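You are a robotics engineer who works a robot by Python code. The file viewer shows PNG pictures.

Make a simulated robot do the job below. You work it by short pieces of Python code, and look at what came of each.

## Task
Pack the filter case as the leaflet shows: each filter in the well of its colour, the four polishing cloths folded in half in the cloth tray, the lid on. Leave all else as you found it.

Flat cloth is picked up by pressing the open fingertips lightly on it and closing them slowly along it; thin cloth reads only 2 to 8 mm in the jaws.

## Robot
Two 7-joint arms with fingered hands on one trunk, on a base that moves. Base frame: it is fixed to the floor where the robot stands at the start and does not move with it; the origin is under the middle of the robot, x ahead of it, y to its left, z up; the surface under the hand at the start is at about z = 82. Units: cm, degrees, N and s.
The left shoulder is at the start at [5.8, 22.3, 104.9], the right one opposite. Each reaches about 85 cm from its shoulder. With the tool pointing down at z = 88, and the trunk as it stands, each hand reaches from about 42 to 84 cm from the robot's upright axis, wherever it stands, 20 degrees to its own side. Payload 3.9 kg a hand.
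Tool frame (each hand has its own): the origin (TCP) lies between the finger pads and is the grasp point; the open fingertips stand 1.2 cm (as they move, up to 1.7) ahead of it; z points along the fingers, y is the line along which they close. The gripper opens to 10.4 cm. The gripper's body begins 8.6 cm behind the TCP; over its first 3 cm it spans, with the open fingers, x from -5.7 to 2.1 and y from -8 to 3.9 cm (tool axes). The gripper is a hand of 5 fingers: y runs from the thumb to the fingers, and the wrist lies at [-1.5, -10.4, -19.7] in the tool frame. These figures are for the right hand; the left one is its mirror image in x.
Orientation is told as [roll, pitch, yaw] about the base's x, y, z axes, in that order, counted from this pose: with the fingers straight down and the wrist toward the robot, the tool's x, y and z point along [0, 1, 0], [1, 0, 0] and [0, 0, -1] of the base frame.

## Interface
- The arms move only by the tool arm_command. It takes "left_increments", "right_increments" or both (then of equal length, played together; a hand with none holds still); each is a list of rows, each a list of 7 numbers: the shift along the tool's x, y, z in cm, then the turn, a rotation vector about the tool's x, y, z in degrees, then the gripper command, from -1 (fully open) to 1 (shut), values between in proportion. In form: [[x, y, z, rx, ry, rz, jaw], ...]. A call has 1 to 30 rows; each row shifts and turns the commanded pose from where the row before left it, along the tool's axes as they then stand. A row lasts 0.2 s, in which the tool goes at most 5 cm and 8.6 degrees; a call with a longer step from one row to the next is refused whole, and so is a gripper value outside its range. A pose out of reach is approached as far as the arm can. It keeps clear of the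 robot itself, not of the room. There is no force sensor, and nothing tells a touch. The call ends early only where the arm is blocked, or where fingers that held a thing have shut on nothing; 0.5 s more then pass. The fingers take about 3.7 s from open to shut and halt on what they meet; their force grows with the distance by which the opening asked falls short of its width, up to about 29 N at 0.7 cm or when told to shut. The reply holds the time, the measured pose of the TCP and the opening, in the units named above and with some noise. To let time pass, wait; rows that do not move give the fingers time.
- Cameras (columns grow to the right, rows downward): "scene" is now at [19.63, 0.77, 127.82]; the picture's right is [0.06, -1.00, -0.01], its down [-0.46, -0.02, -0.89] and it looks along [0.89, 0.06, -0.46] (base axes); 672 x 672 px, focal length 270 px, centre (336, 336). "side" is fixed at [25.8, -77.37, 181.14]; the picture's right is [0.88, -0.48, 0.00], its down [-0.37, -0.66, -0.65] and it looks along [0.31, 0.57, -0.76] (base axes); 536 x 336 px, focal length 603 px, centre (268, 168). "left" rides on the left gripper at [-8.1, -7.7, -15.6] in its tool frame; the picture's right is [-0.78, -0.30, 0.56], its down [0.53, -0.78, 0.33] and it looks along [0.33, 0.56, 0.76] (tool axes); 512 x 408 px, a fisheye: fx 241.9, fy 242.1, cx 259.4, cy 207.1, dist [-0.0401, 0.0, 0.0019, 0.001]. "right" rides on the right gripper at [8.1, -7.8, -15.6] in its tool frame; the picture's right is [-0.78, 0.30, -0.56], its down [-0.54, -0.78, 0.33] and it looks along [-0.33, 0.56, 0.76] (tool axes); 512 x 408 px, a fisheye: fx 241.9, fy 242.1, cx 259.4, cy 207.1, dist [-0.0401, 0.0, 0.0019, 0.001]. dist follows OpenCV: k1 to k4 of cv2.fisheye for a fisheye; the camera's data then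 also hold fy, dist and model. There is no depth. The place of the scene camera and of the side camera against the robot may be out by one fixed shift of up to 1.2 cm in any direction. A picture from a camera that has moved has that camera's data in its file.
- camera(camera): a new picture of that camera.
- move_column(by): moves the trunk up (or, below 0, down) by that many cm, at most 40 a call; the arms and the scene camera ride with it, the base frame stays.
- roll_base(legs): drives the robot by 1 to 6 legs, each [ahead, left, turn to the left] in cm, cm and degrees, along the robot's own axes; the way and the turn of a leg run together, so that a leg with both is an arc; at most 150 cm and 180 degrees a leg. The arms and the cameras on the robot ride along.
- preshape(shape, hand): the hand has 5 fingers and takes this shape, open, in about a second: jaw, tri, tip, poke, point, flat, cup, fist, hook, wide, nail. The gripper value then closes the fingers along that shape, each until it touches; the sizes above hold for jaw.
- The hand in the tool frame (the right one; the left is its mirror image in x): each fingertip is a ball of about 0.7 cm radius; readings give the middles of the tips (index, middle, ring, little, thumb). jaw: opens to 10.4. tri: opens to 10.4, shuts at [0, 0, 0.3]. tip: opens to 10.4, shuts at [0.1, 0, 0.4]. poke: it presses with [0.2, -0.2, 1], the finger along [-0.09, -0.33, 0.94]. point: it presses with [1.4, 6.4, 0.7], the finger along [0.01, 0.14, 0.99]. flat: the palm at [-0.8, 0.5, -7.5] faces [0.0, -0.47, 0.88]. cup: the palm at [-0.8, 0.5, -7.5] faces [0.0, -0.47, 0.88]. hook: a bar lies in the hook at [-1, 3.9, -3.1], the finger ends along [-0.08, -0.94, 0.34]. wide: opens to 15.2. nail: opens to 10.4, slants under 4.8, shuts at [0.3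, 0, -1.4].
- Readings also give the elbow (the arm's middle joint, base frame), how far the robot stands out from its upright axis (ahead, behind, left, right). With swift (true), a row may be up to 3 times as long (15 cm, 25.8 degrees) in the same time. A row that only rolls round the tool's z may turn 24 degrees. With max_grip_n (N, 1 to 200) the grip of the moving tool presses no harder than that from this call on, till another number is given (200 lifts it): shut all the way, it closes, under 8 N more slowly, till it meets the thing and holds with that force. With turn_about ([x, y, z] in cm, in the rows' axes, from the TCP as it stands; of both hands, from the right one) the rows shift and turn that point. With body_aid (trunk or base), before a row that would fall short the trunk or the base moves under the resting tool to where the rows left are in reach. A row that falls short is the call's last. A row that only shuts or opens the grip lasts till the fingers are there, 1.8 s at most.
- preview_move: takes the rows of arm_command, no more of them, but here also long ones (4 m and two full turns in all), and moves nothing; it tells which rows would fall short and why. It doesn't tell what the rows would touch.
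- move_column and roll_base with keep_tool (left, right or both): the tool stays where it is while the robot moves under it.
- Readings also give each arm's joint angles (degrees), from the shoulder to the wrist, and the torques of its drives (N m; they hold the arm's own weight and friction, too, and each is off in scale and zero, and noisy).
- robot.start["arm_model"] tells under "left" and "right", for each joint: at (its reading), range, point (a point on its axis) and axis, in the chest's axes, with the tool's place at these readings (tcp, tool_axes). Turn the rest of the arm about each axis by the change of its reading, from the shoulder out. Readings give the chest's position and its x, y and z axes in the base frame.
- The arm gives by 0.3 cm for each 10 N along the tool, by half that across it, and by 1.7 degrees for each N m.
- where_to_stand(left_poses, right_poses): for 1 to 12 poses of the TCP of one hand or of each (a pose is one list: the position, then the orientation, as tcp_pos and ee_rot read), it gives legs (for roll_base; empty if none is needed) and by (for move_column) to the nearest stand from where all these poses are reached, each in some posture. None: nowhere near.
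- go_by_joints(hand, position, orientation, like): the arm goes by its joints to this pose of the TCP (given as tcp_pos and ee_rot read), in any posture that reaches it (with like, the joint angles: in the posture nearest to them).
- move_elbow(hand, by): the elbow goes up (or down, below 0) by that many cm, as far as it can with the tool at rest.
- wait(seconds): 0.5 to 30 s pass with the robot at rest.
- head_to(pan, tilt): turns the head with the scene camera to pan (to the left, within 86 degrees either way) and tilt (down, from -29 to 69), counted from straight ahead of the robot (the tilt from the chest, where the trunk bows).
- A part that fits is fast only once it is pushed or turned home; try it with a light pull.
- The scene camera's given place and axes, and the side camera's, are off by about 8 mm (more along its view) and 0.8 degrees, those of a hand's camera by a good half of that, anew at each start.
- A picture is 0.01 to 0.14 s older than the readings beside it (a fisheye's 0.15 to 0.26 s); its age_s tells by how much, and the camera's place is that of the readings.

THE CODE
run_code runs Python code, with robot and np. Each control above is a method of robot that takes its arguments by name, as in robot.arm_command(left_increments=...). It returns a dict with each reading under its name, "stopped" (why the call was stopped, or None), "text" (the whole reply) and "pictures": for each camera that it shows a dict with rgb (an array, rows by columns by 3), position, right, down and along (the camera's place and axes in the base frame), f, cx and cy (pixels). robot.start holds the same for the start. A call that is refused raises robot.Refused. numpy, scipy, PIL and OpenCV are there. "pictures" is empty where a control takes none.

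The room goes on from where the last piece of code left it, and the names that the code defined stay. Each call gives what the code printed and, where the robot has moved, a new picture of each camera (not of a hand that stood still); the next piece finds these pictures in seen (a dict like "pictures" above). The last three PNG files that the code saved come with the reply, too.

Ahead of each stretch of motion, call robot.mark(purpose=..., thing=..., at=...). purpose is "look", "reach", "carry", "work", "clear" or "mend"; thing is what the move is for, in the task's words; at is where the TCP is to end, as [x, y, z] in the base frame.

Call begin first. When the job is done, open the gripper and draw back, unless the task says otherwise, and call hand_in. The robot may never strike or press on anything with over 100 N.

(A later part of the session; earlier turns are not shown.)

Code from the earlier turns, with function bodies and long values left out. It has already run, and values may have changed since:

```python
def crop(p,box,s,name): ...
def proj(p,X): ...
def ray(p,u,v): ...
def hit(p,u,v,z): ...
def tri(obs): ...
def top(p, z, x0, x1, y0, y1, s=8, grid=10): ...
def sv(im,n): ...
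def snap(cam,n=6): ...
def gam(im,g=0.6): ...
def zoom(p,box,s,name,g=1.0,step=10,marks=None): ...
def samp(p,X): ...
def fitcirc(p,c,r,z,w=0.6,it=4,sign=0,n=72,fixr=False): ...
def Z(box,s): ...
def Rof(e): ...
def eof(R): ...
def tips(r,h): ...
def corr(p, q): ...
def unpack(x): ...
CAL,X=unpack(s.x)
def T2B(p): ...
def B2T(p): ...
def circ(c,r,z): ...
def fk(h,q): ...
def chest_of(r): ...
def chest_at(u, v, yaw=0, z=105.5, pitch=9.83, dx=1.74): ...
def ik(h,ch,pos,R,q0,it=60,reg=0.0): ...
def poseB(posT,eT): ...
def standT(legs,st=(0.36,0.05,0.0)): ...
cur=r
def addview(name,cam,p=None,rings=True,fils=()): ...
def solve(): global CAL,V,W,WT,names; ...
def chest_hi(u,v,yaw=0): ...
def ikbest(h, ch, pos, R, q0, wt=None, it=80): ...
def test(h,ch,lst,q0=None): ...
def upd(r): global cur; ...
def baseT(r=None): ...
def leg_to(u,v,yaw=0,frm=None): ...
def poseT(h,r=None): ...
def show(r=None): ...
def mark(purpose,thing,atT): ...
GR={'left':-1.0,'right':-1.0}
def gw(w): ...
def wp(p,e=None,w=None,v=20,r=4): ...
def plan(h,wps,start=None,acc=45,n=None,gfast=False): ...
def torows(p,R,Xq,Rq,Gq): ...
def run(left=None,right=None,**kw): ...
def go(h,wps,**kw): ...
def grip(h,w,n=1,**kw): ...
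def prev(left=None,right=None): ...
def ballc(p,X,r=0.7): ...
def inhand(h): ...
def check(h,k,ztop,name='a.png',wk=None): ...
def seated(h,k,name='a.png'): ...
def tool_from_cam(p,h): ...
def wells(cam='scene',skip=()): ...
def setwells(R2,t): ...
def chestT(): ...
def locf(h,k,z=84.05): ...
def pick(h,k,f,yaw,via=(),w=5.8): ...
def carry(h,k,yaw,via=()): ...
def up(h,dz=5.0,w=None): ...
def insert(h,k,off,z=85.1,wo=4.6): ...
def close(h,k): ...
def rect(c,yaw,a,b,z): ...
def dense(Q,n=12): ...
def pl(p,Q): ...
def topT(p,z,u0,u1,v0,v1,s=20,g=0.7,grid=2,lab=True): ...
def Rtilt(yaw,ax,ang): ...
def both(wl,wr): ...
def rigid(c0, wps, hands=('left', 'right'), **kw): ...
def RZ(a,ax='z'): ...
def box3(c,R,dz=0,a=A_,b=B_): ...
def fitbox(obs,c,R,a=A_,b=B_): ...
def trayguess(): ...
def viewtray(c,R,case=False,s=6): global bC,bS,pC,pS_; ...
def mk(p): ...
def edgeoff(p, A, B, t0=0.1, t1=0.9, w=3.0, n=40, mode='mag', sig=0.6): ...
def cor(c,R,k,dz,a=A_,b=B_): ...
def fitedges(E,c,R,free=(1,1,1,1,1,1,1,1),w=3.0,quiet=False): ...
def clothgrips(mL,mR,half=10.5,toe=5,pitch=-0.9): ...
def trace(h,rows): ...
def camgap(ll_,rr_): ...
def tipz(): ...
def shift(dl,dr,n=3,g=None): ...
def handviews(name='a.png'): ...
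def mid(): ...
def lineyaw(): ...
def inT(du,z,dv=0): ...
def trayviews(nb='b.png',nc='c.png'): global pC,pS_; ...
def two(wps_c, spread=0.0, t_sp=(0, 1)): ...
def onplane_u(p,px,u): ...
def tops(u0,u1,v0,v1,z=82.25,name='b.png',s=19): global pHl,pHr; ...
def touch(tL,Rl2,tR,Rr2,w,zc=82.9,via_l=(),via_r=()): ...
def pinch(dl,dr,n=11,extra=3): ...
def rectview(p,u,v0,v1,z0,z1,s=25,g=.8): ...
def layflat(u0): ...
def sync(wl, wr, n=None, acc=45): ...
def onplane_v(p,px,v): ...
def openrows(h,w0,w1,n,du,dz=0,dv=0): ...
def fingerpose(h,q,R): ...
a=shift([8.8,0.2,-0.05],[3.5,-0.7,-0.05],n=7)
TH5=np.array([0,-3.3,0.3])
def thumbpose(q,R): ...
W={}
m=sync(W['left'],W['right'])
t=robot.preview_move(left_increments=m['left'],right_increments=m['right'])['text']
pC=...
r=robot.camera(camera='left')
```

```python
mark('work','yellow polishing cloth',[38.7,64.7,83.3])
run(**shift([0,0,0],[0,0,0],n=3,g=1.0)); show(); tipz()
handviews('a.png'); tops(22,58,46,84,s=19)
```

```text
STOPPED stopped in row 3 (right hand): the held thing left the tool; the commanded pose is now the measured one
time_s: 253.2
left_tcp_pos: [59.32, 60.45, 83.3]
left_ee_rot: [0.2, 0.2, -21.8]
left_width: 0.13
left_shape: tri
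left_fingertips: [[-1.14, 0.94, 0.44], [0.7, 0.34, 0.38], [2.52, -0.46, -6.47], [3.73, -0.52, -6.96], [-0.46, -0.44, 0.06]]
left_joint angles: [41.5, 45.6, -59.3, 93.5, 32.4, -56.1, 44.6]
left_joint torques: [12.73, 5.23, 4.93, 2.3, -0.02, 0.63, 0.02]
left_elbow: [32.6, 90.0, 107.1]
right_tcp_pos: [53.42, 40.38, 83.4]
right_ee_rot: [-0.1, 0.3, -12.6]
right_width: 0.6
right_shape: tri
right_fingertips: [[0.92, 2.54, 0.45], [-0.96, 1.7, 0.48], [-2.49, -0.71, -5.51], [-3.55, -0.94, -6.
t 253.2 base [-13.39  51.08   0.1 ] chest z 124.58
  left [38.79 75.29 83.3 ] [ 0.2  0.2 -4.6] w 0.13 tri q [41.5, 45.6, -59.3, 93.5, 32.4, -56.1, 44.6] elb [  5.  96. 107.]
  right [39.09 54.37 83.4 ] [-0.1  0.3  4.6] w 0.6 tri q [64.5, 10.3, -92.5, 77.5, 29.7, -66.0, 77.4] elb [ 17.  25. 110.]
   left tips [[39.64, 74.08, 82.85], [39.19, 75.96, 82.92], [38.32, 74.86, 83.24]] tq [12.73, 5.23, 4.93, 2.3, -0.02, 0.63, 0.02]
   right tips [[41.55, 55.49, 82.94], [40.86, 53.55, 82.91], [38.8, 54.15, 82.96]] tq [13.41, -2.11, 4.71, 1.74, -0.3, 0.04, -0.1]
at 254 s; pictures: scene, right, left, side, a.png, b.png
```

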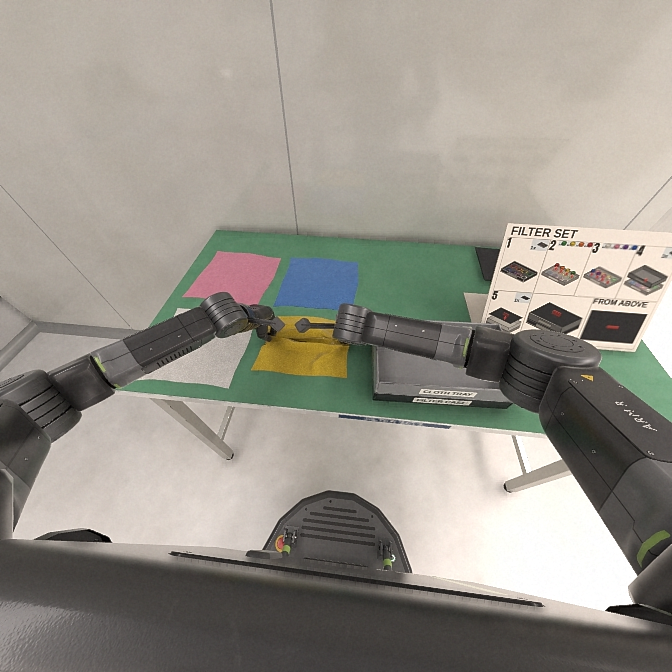

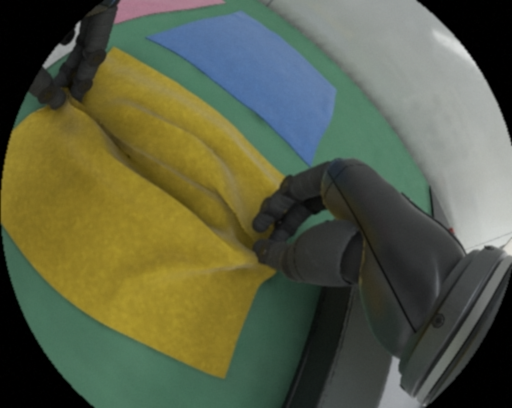

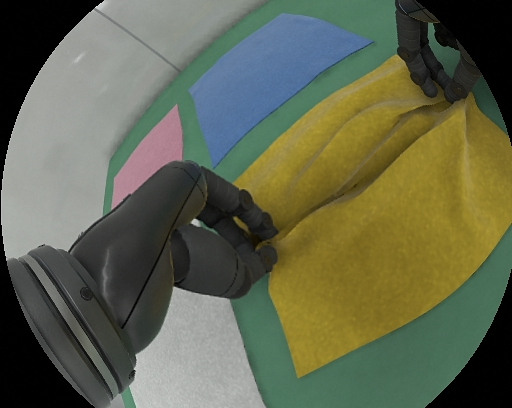

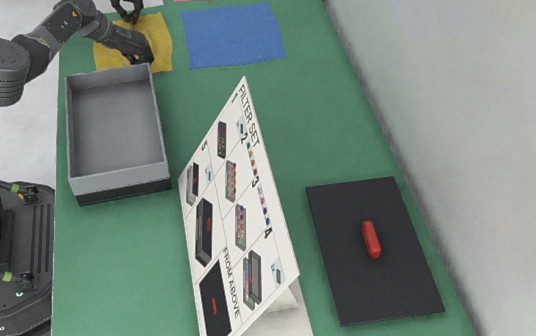

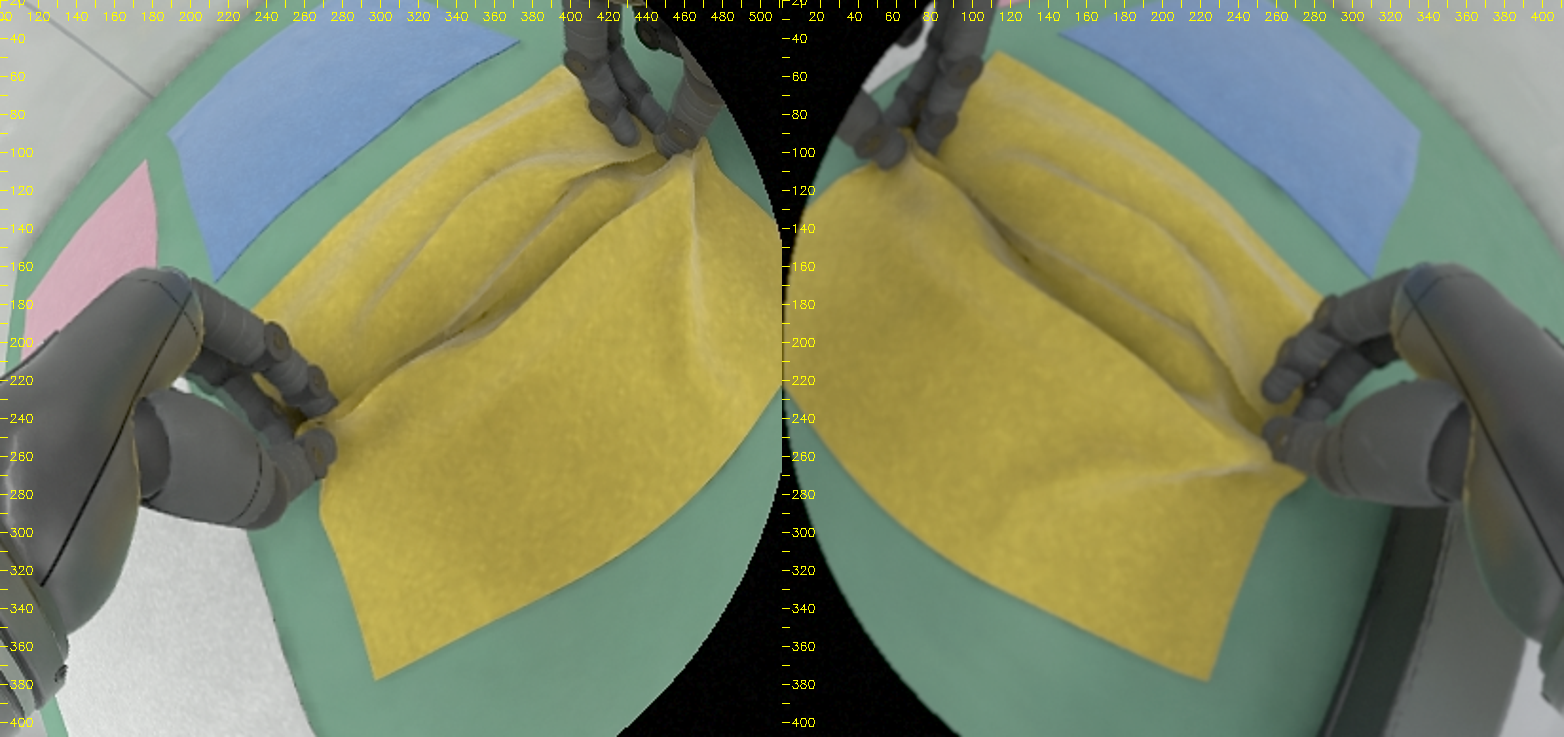

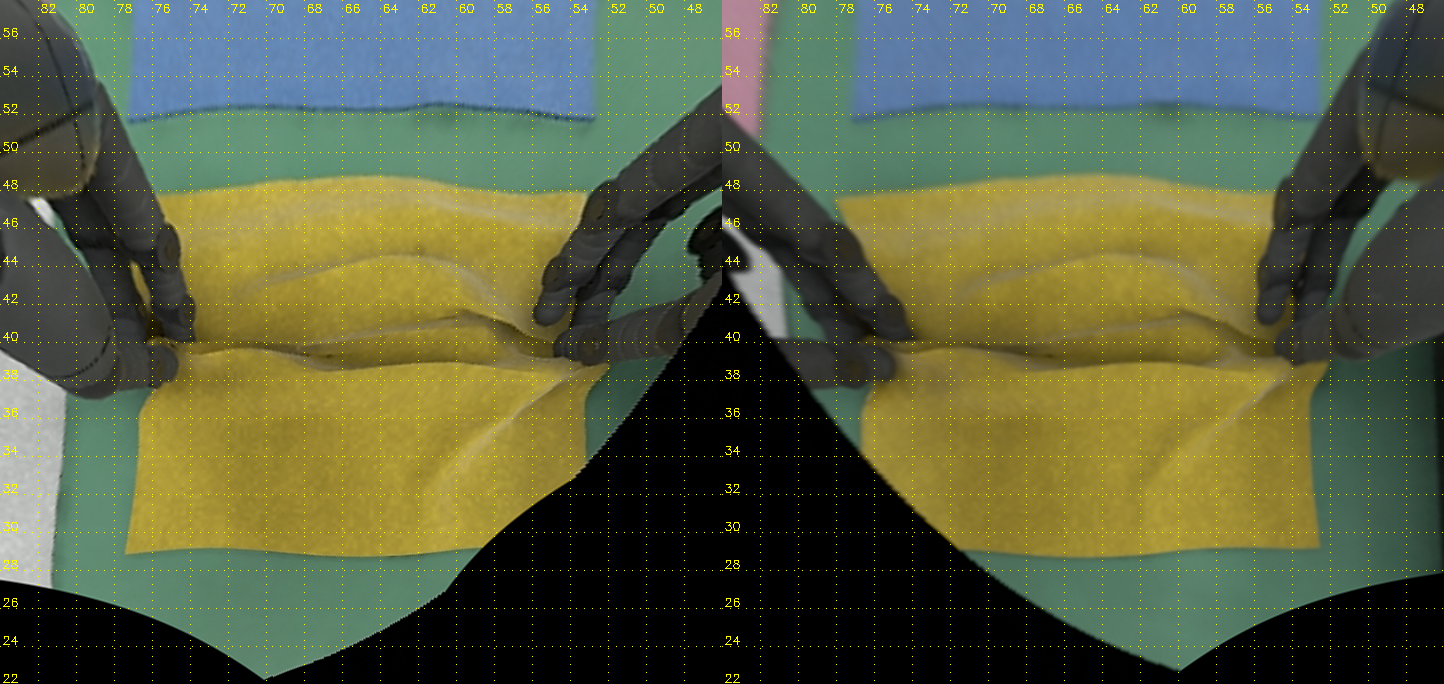

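```python
mark('carry','yellow polishing cloth',[38.7,64.7,90])
a=shift([0,0,0.8],[0,0,0.8],n=3,g=1.0); b=shift([0,0,4.2],[0,0,4.2],n=4,g=1.0)
run(left=a['left']+b['left'],right=a['right']+b['right']); show(); tipz()
handviews('a.png'); tops(22,58,46,84,s=19)
pS_=corr(snap('side',4),CAL['side']); zoom(pS_,(60,0,200,90),7,'c.png',0.8)
```

```text
t 255.6 base [-13.39  51.08   0.1 ] chest z 124.59
  left [38.78 75.22 88.29] [ 0.2  0.3 -4.7] w 0.01 tri q [44.9, 47.7, -57.3, 99.1, 36.5, -62.6, 43.7] elb [  5.  96. 109.]
  right [39.05 54.31 88.17] [-0.1  0.6  4.6] w 0.14 tri q [67.9, 12.0, -89.4, 83.1, 33.2, -71.6, 75.5] elb [ 18.  24. 112.]
   left tips [[39.52, 74.18, 87.81], [38.73, 76.43, 88.21], [38.3, 74.8, 88.23]] tq [14.33, 4.82, 5.87, 1.03, -0.24, 0.7, 0.02]
   right tips [[40.62, 55.36, 87.73], [39.72, 53.46, 87.78], [38.87, 54.46, 88.0]] tq [16.21, -2.61, 6.13, 1.69, -0.52, 0.28, -0.09]
at 256 s; pictures: scene, right, left, side, a.png, b.png, c.png
```

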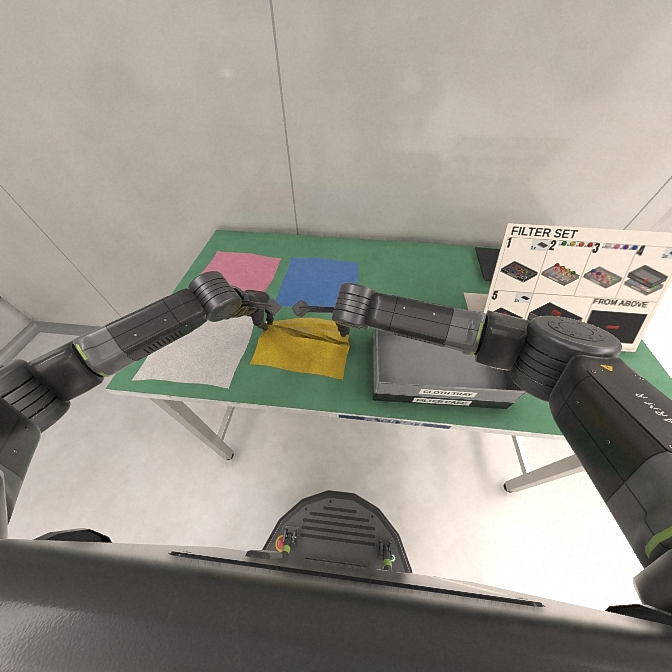

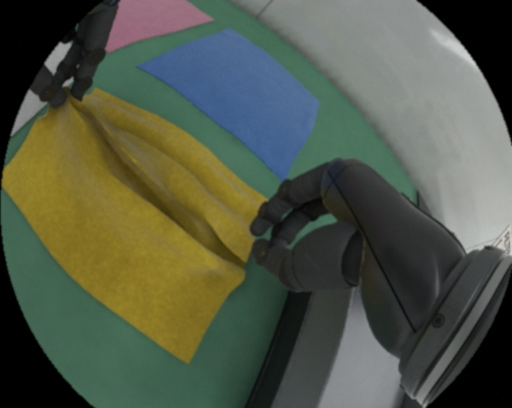

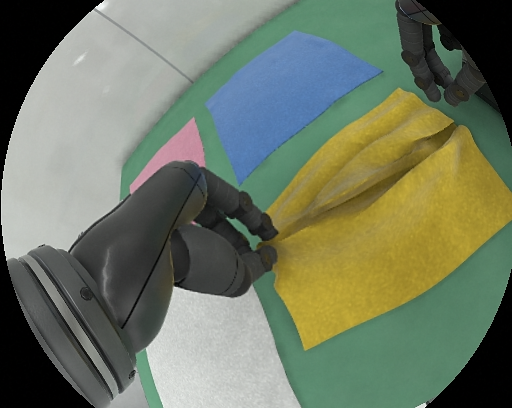

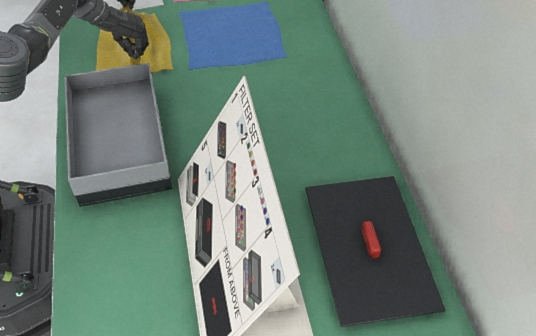

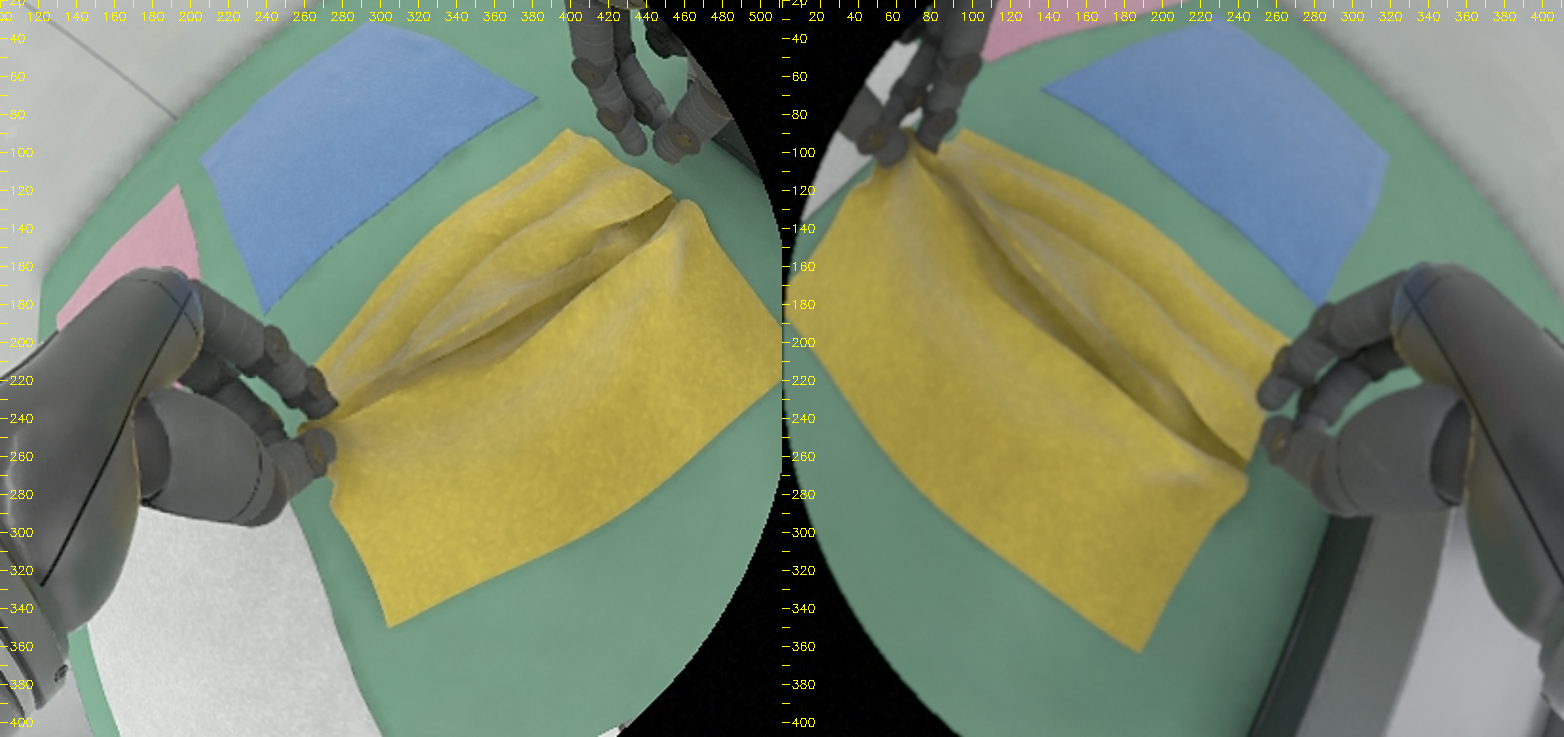

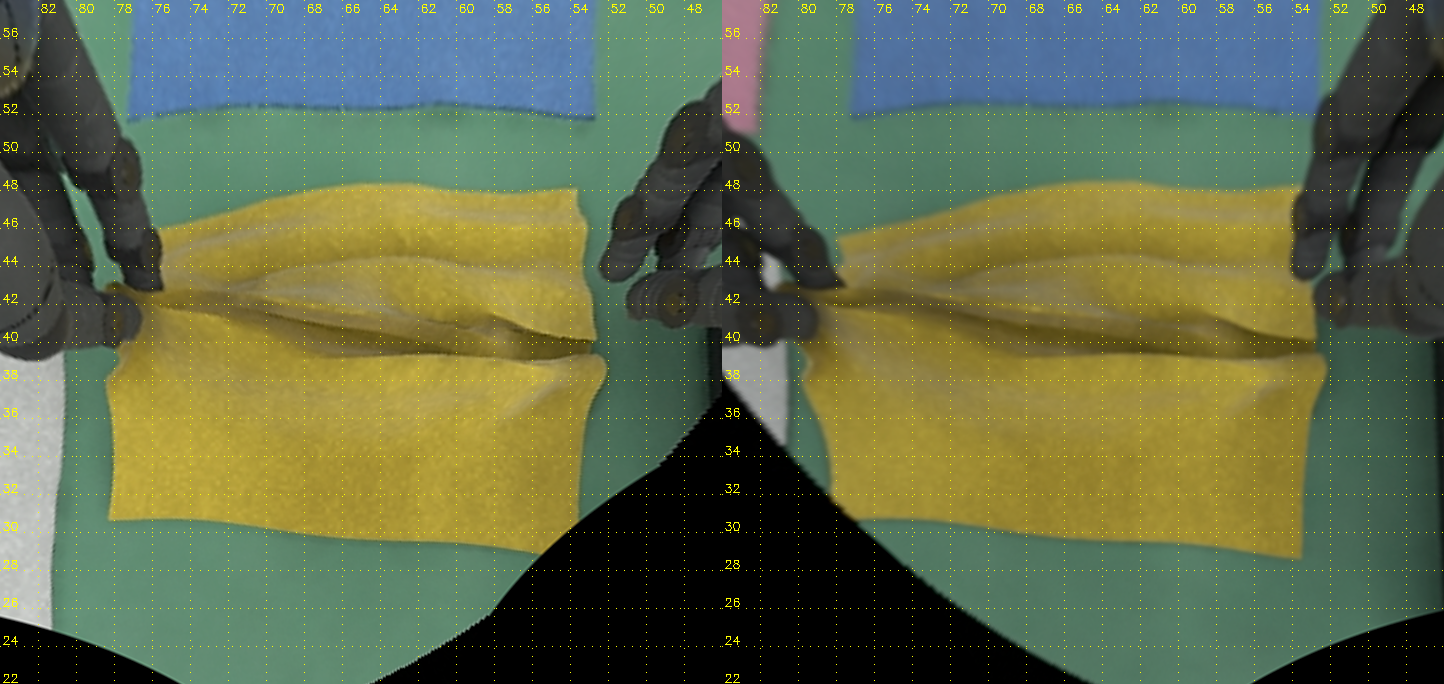

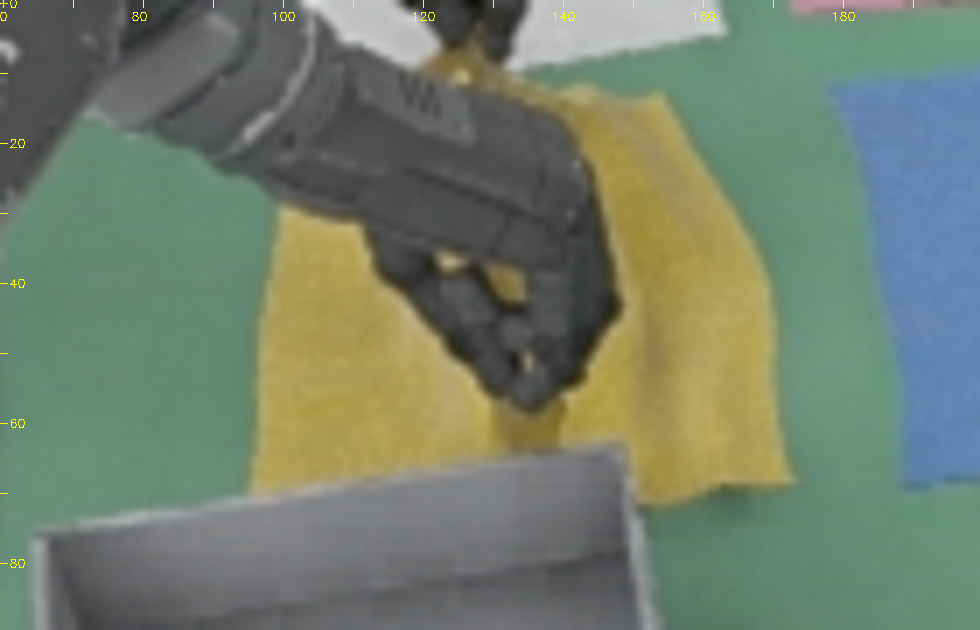

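```python
mark('mend','yellow polishing cloth',[32.5,65.5,87])
pl_,Rl_=poseT('left'); pr_,Rr_0=poseT('right')
RLp=Rof([0,0.7,-5]); RRp=Rof([0,0.7,5])
a=plan('left',[wp([38.0,75.0,84.0],v=10)])
g=gw(4.5)
a=a+[[0,0,0,0,0,0,g]]
b=[[0,0,0,0,0,0,g]]*1
run(left=a); GR['right']=g
m=sync([wp([38.0,75.0,86.5],v=10,r=1.5),wp([33.0,76.0,87.3],RLp,v=12)],[wp([37.5,54.8,88.0],v=10,r=1.5),wp([31.5,55.2,87.3],RRp,v=12)])
for h in m: m[h]+= [[0,0,0,0,0,0,g]]
run(**m); show(); tipz(); handviews('a.png'); tops(22,58,46,84,s=19)
```

```text
STOPPED stopped in row 2 (right hand): the held thing left the tool; the commanded pose is now the measured one
time_s: 256.4
left_tcp_pos: [59.11, 60.38, 87.35]
left_ee_rot: [0.2, 0.3, -21.9]
left_width: 0.01
left_shape: tri
left_fingertips: [[-0.98, 0.82, 0.47], [1.2, -0.15, 0.08], [2.52, -0.46, -6.47], [3.73, -0.52, -6.96], [-0.46, -0.44, 0.06]]
left_joint angles: [43.9, 47.4, -57.5, 98.6, 35.5, -61.6, 44.1]
left_joint torques: [13.16, 4.69, 5.56, 1.76, -0.43, 0.76, 0.07]
left_elbow: [33.0, 90.7, 108.4]
right_tcp_pos: [53.38, 40.35, 88.16]
right_ee_rot: [-0.1, 0.6, -12.6]
right_width: 0.0
right_shape: tri
right_fingertips: [[0.79, 0.47, 0.28], [-0.96, 0.24, 0.29], [-2.52, -0.72, -5.65], [-3.55, -0.83
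t 258.0 base [-13.39  51.08   0.1 ] chest z 124.6
  left [33.02 75.98 87.32] [ 0.   0.8 -4.7] w 4.53 tri q [38.0, 54.7, -56.5, 110.2, 33.2, -62.7, 49.6] elb [  1.  99. 109.]
  right [31.48 55.16 87.28] [-0.1  0.5  5. ] w 4.4 tri q [64.6, 13.9, -92.2, 97.4, 27.5, -80.3, 84.8] elb [ 17.  23. 111.]
   left tips [[35.94, 74.93, 86.85], [36.05, 76.6, 86.86], [29.9, 76.25, 87.05]] tq [12.3, 6.28, 5.43, 1.72, -0.31, 0.54, -0.03]
   right tips [[34.4, 56.24, 86.82], [34.56, 54.51, 86.81], [28.31, 54.93, 87.0]] tq [14.69, -2.24, 6.06, 2.07, -0.56, 0.14, -0.11]
at 258 s; pictures: scene, right, left, side, a.png, b.png
```

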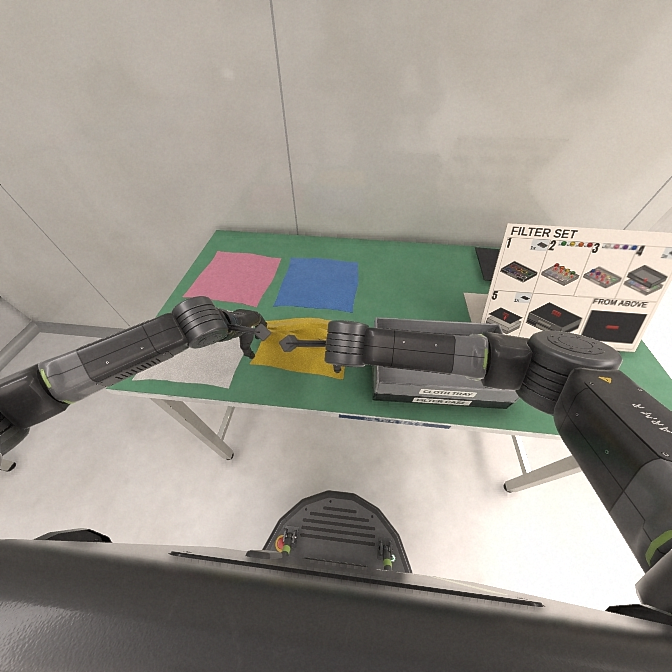

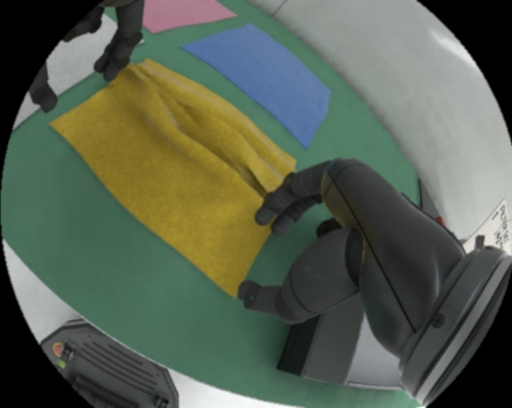

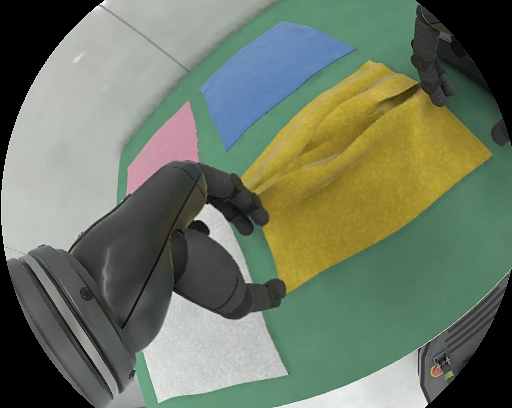

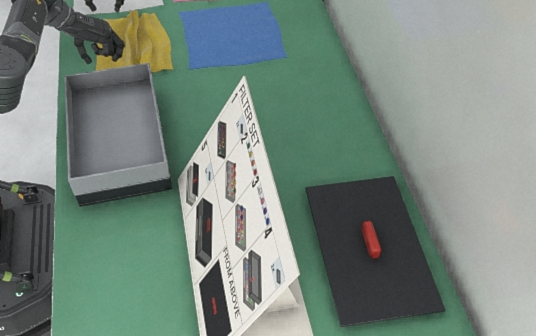

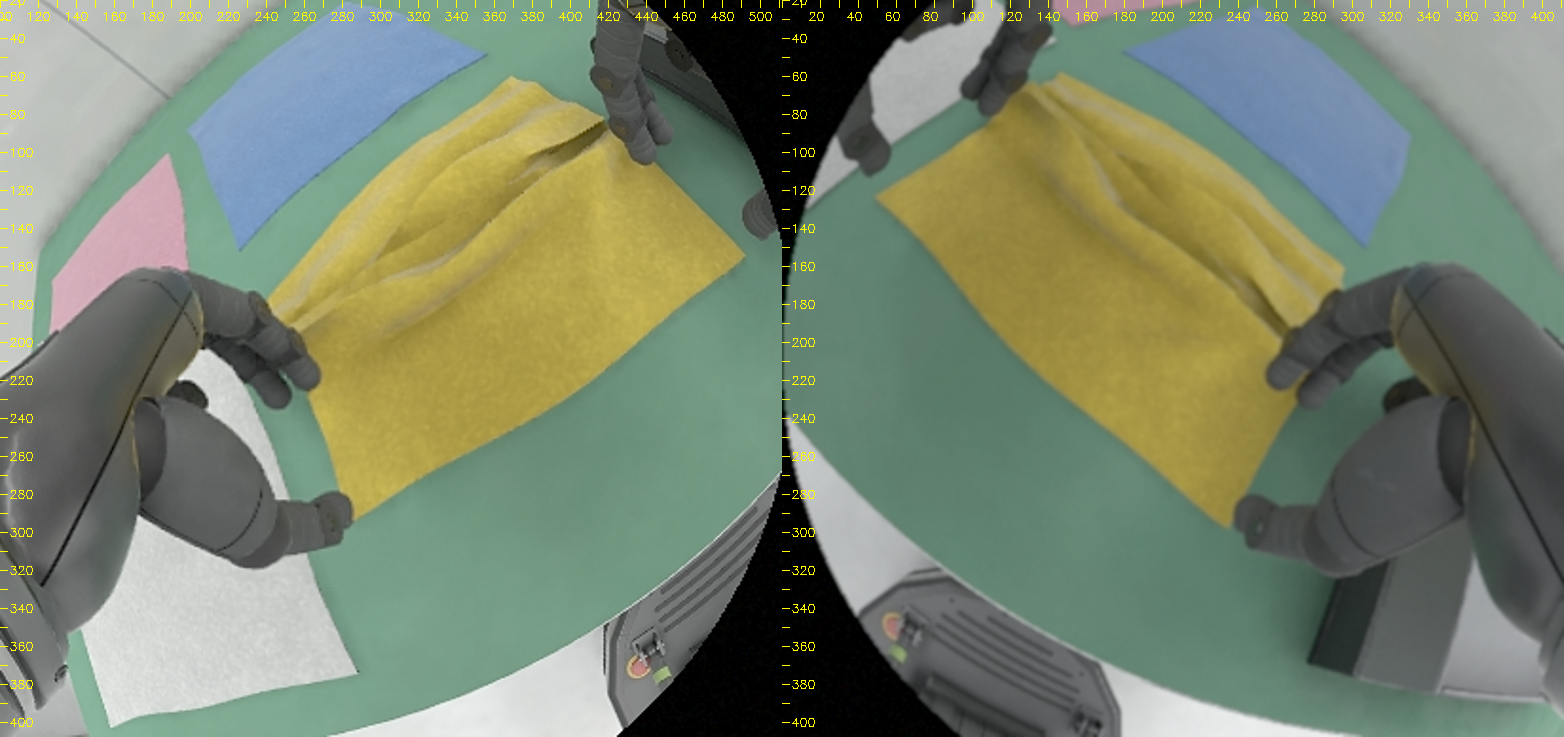

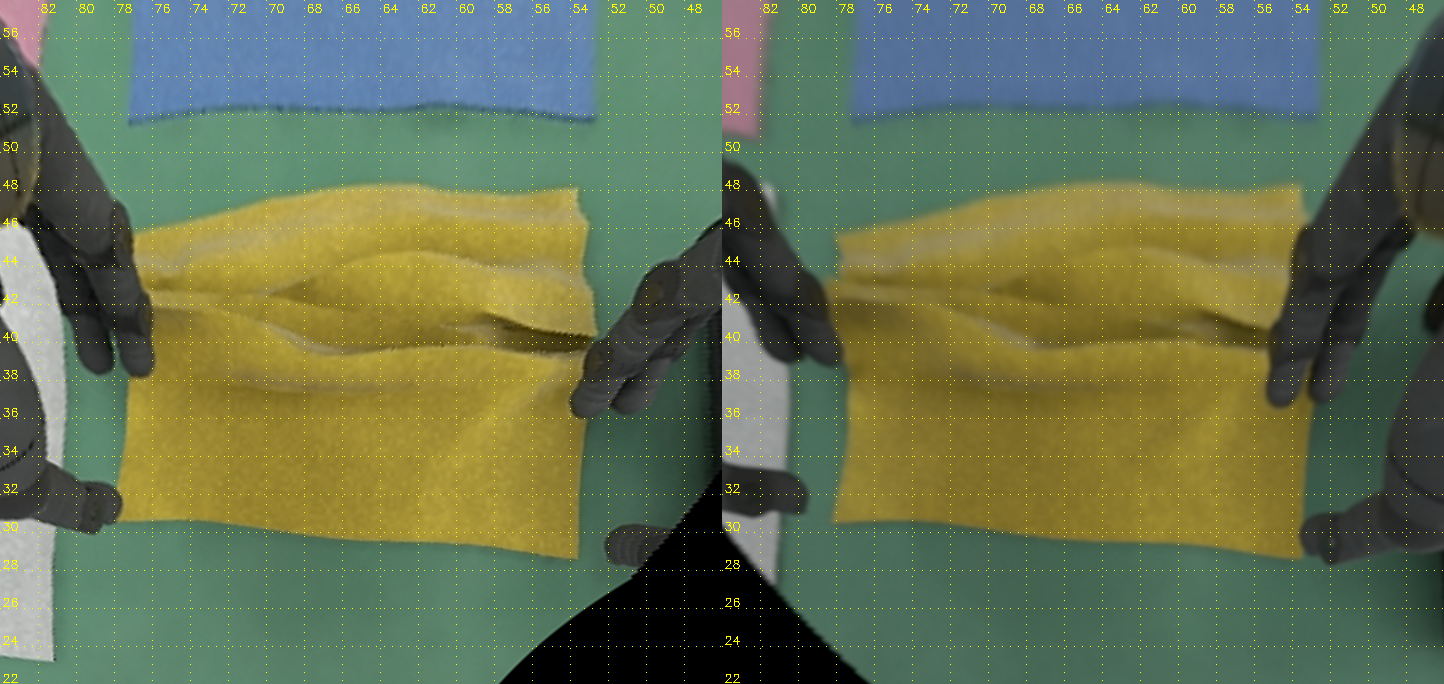

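```python
mark('reach','yellow polishing cloth',[32.8,65.6,83.3])
RLp=Rof([0,0.7,-7]); RRp=Rof([0,0.7,3])
m=sync([wp([33.7,76.1,84.6],RLp,v=10,r=1),wp([33.7,76.1,83.05],v=4)],[wp([31.95,55.2,84.6],RRp,v=10,r=1),wp([31.95,55.2,83.05],v=4)])
print(camgap(m['left'],m['right']).min())
run(**m); show(); tipz()
run(**shift([0,0,0],[0,0,0],n=2,g=1.0),max_grip_n=7); show(); tipz()
handviews('a.png'); tops(22,58,46,84,s=19)
```

```text
5.7
t 259.5 base [-13.39  51.08   0.1 ] chest z 124.61
  left [33.72 76.08 83.25] [-0.1  0.2 -7.3] w 4.52 tri q [35.3, 52.4, -57.9, 103.7, 31.0, -55.1, 46.3] elb [  1.  98. 108.]
  right [31.98 55.23 83.34] [0.2 0.5 2.9] w 4.42 tri q [60.6, 12.3, -93.2, 91.4, 23.7, -76.8, 86.3] elb [ 16.  24. 108.]
   left tips [[36.59, 74.9, 82.81], [36.7, 76.51, 82.84], [30.62, 76.49, 82.95]] tq [9.41, 6.42, 4.75, 1.56, -0.14, 0.46, 0.07]
   right tips [[34.78, 56.2, 82.96], [34.93, 54.47, 82.88], [28.81, 55.11, 83.06]] tq [11.38, -2.56, 3.62, 2.15, -0.02, 0.1, -0.03]
t 262.9 base [-13.38  51.09   0.1 ] chest z 124.6
  left [33.72 76.01 83.22] [-0.1  0.3 -7.3] w 1.14 tri q [35.3, 52.4, -57.9, 103.7, 31.1, -55.1, 46.3] elb [  1.  98. 108.]
  right [31.96 55.28 83.32] [0.3 0.8 2.9] w 0.43 tri q [60.6, 12.2, -93.1, 91.3, 24.0, -76.7, 86.2] elb [ 16.  24. 108.]
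   left tips [[35.7, 74.93, 82.84], [35.37, 76.74, 82.95], [33.9, 75.83, 83.26]] tq [9.91, 7.24, 4.63, 1.55, -0.28, 0.25, -0.03]
   right tips [[32.33, 56.37, 82.91], [34.32, 54.48, 83.01], [31.81, 55.02, 83.19]] tq [11.6, -2.85, 3.83, 1.73, -0.15, 0.15, -0.1]
at 264 s; pictures: scene, right, left, side, a.png, b.png
```

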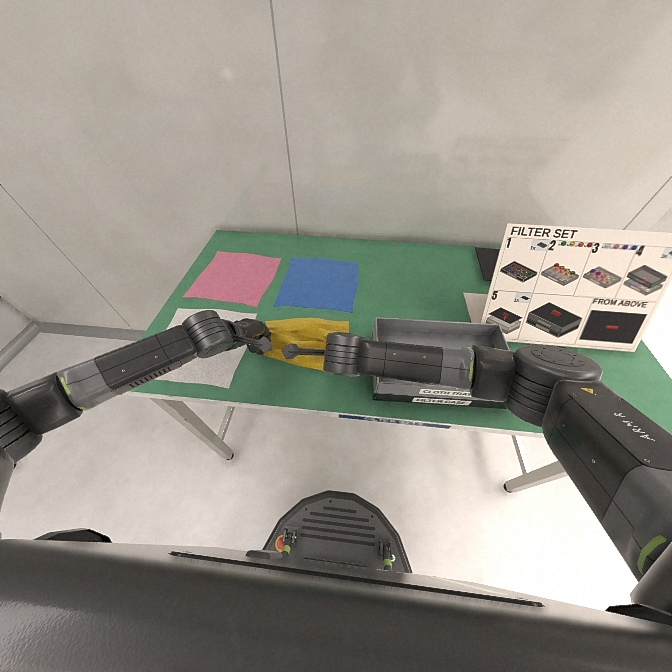

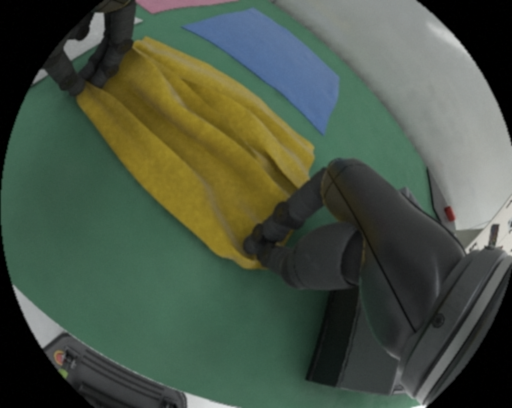

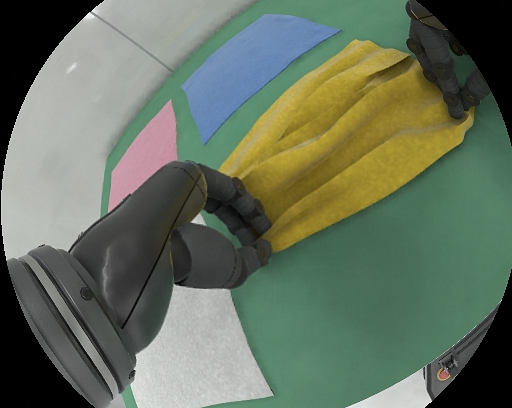

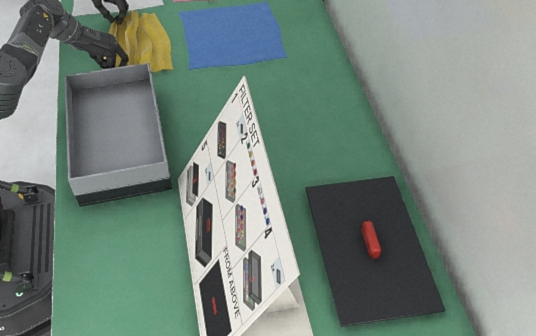

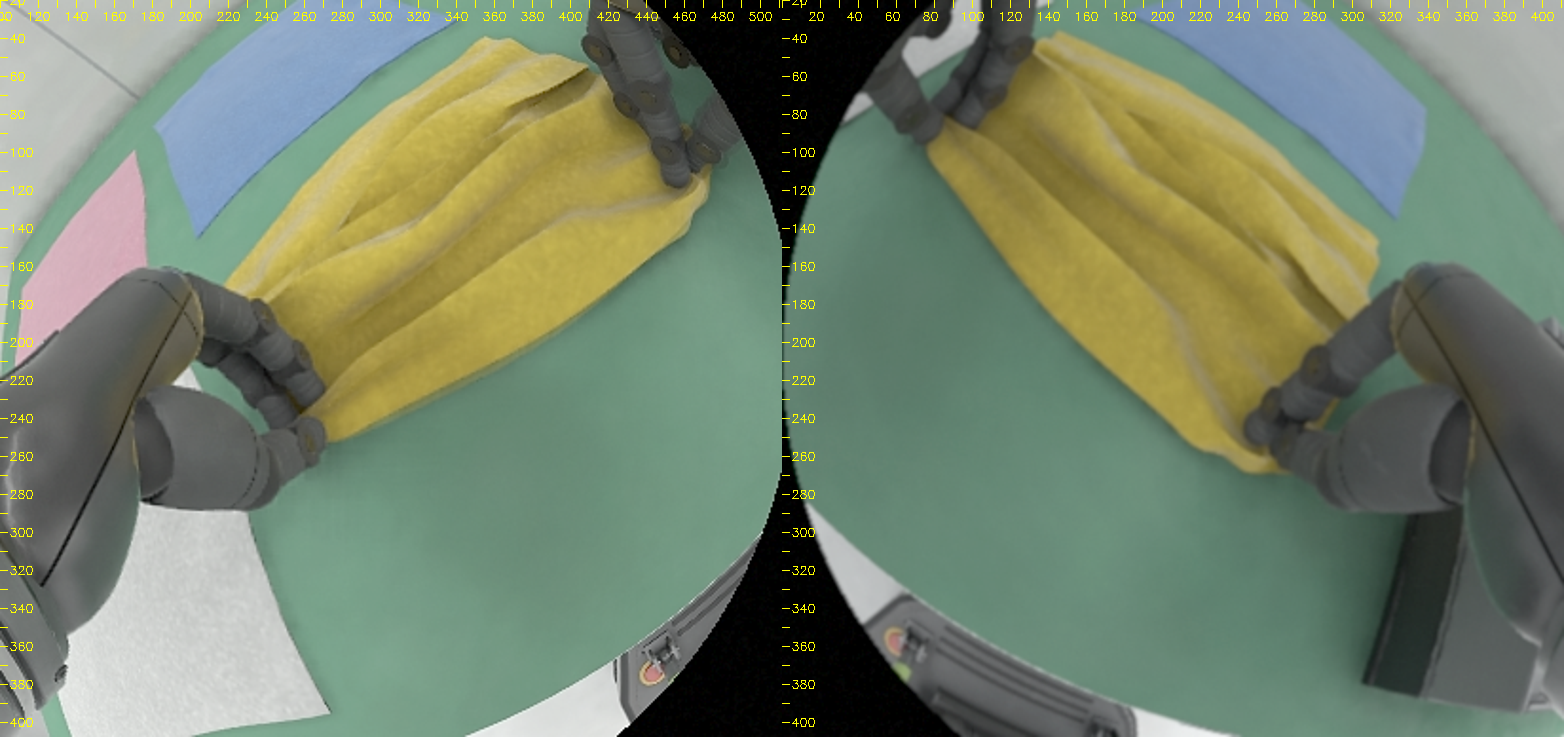

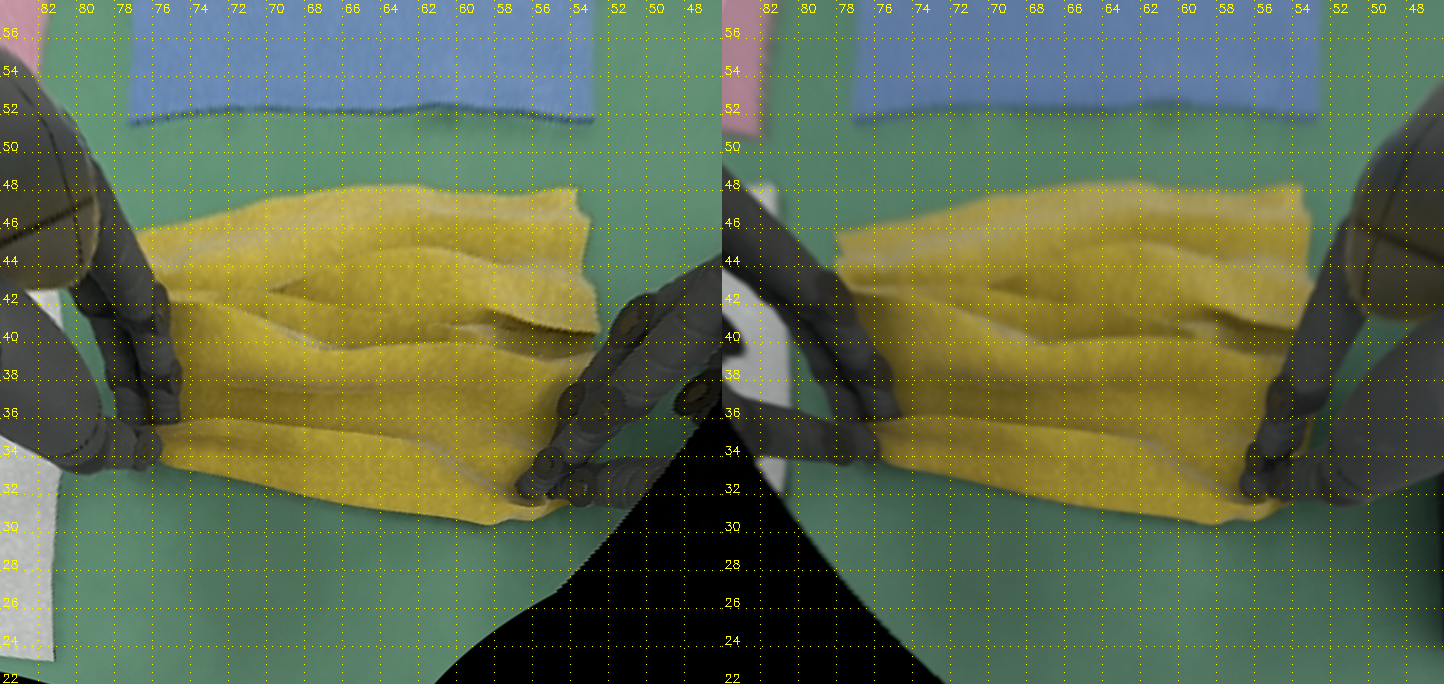

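```python
mark('carry','yellow polishing cloth',[33,65.6,88])
a=shift([0,0,0.25],[0,0,0.25],n=5,g=1.0)
run(**a,max_grip_n=20); show(); tipz()
a=shift([0,0,0.6],[0,0,0.6],n=2,g=1.0); b=shift([0.5,0,4.2],[1,0,4.2],n=3,g=1.0)
run(left=a['left']+b['left'],right=a['right']+b['right']); show(); tipz()
handviews('a.png')
```

```text
t 265.1 base [-13.39  51.08   0.1 ] chest z 124.6
  left [33.71 76.12 83.31] [-0.1  0.6 -7.3] w 0.92 tri q [35.5, 52.5, -57.8, 103.8, 31.5, -55.5, 46.1] elb [  1.  98. 108.]
  right [31.93 55.27 83.35] [0.2 0.9 2.9] w 0.0 tri q [60.6, 12.3, -93.0, 91.5, 24.1, -77.0, 86.1] elb [ 16.  24. 108.]
   left tips [[35.44, 74.97, 82.96], [35.02, 76.81, 83.0], [34.17, 75.86, 83.31]] tq [11.64, 7.39, 5.59, 1.69, -0.43, 0.48, 0.0]
   right tips [[31.65, 56.13, 82.97], [34.01, 54.43, 83.03], [32.63, 55.02, 83.31]] tq [13.22, -1.31, 4.65, 2.32, -0.44, -0.33, -0.15]
t 267.5 base [-13.39  51.08   0.1 ] chest z 124.57
  left [34.18 76.16 88.08] [-0.1  0.6 -7.2] w 0.91 tri q [39.5, 54.4, -55.8, 108.3, 36.5, -61.3, 44.8] elb [  2.  99. 110.]
  right [33.05 55.22 88.16] [0.1 1.  2.9] w 0.0 tri q [65.5, 13.0, -90.4, 94.7, 29.5, -80.6, 84.1] elb [ 17.  23. 111.]
   left tips [[35.91, 75.01, 87.73], [35.49, 76.85, 87.77], [34.64, 75.9, 88.08]] tq [11.45, 6.42, 6.1, 2.11, -0.29, 0.72, 0.08]
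   right tips [[32.7, 56.09, 87.99], [35.13, 54.38, 87.84], [33.86, 54.93, 88.12]] tq [14.73, -2.15, 5.79, 2.47, -0.7, 0.15, -0.06]
at 267 s; pictures: scene, right, left, side, a.png
```

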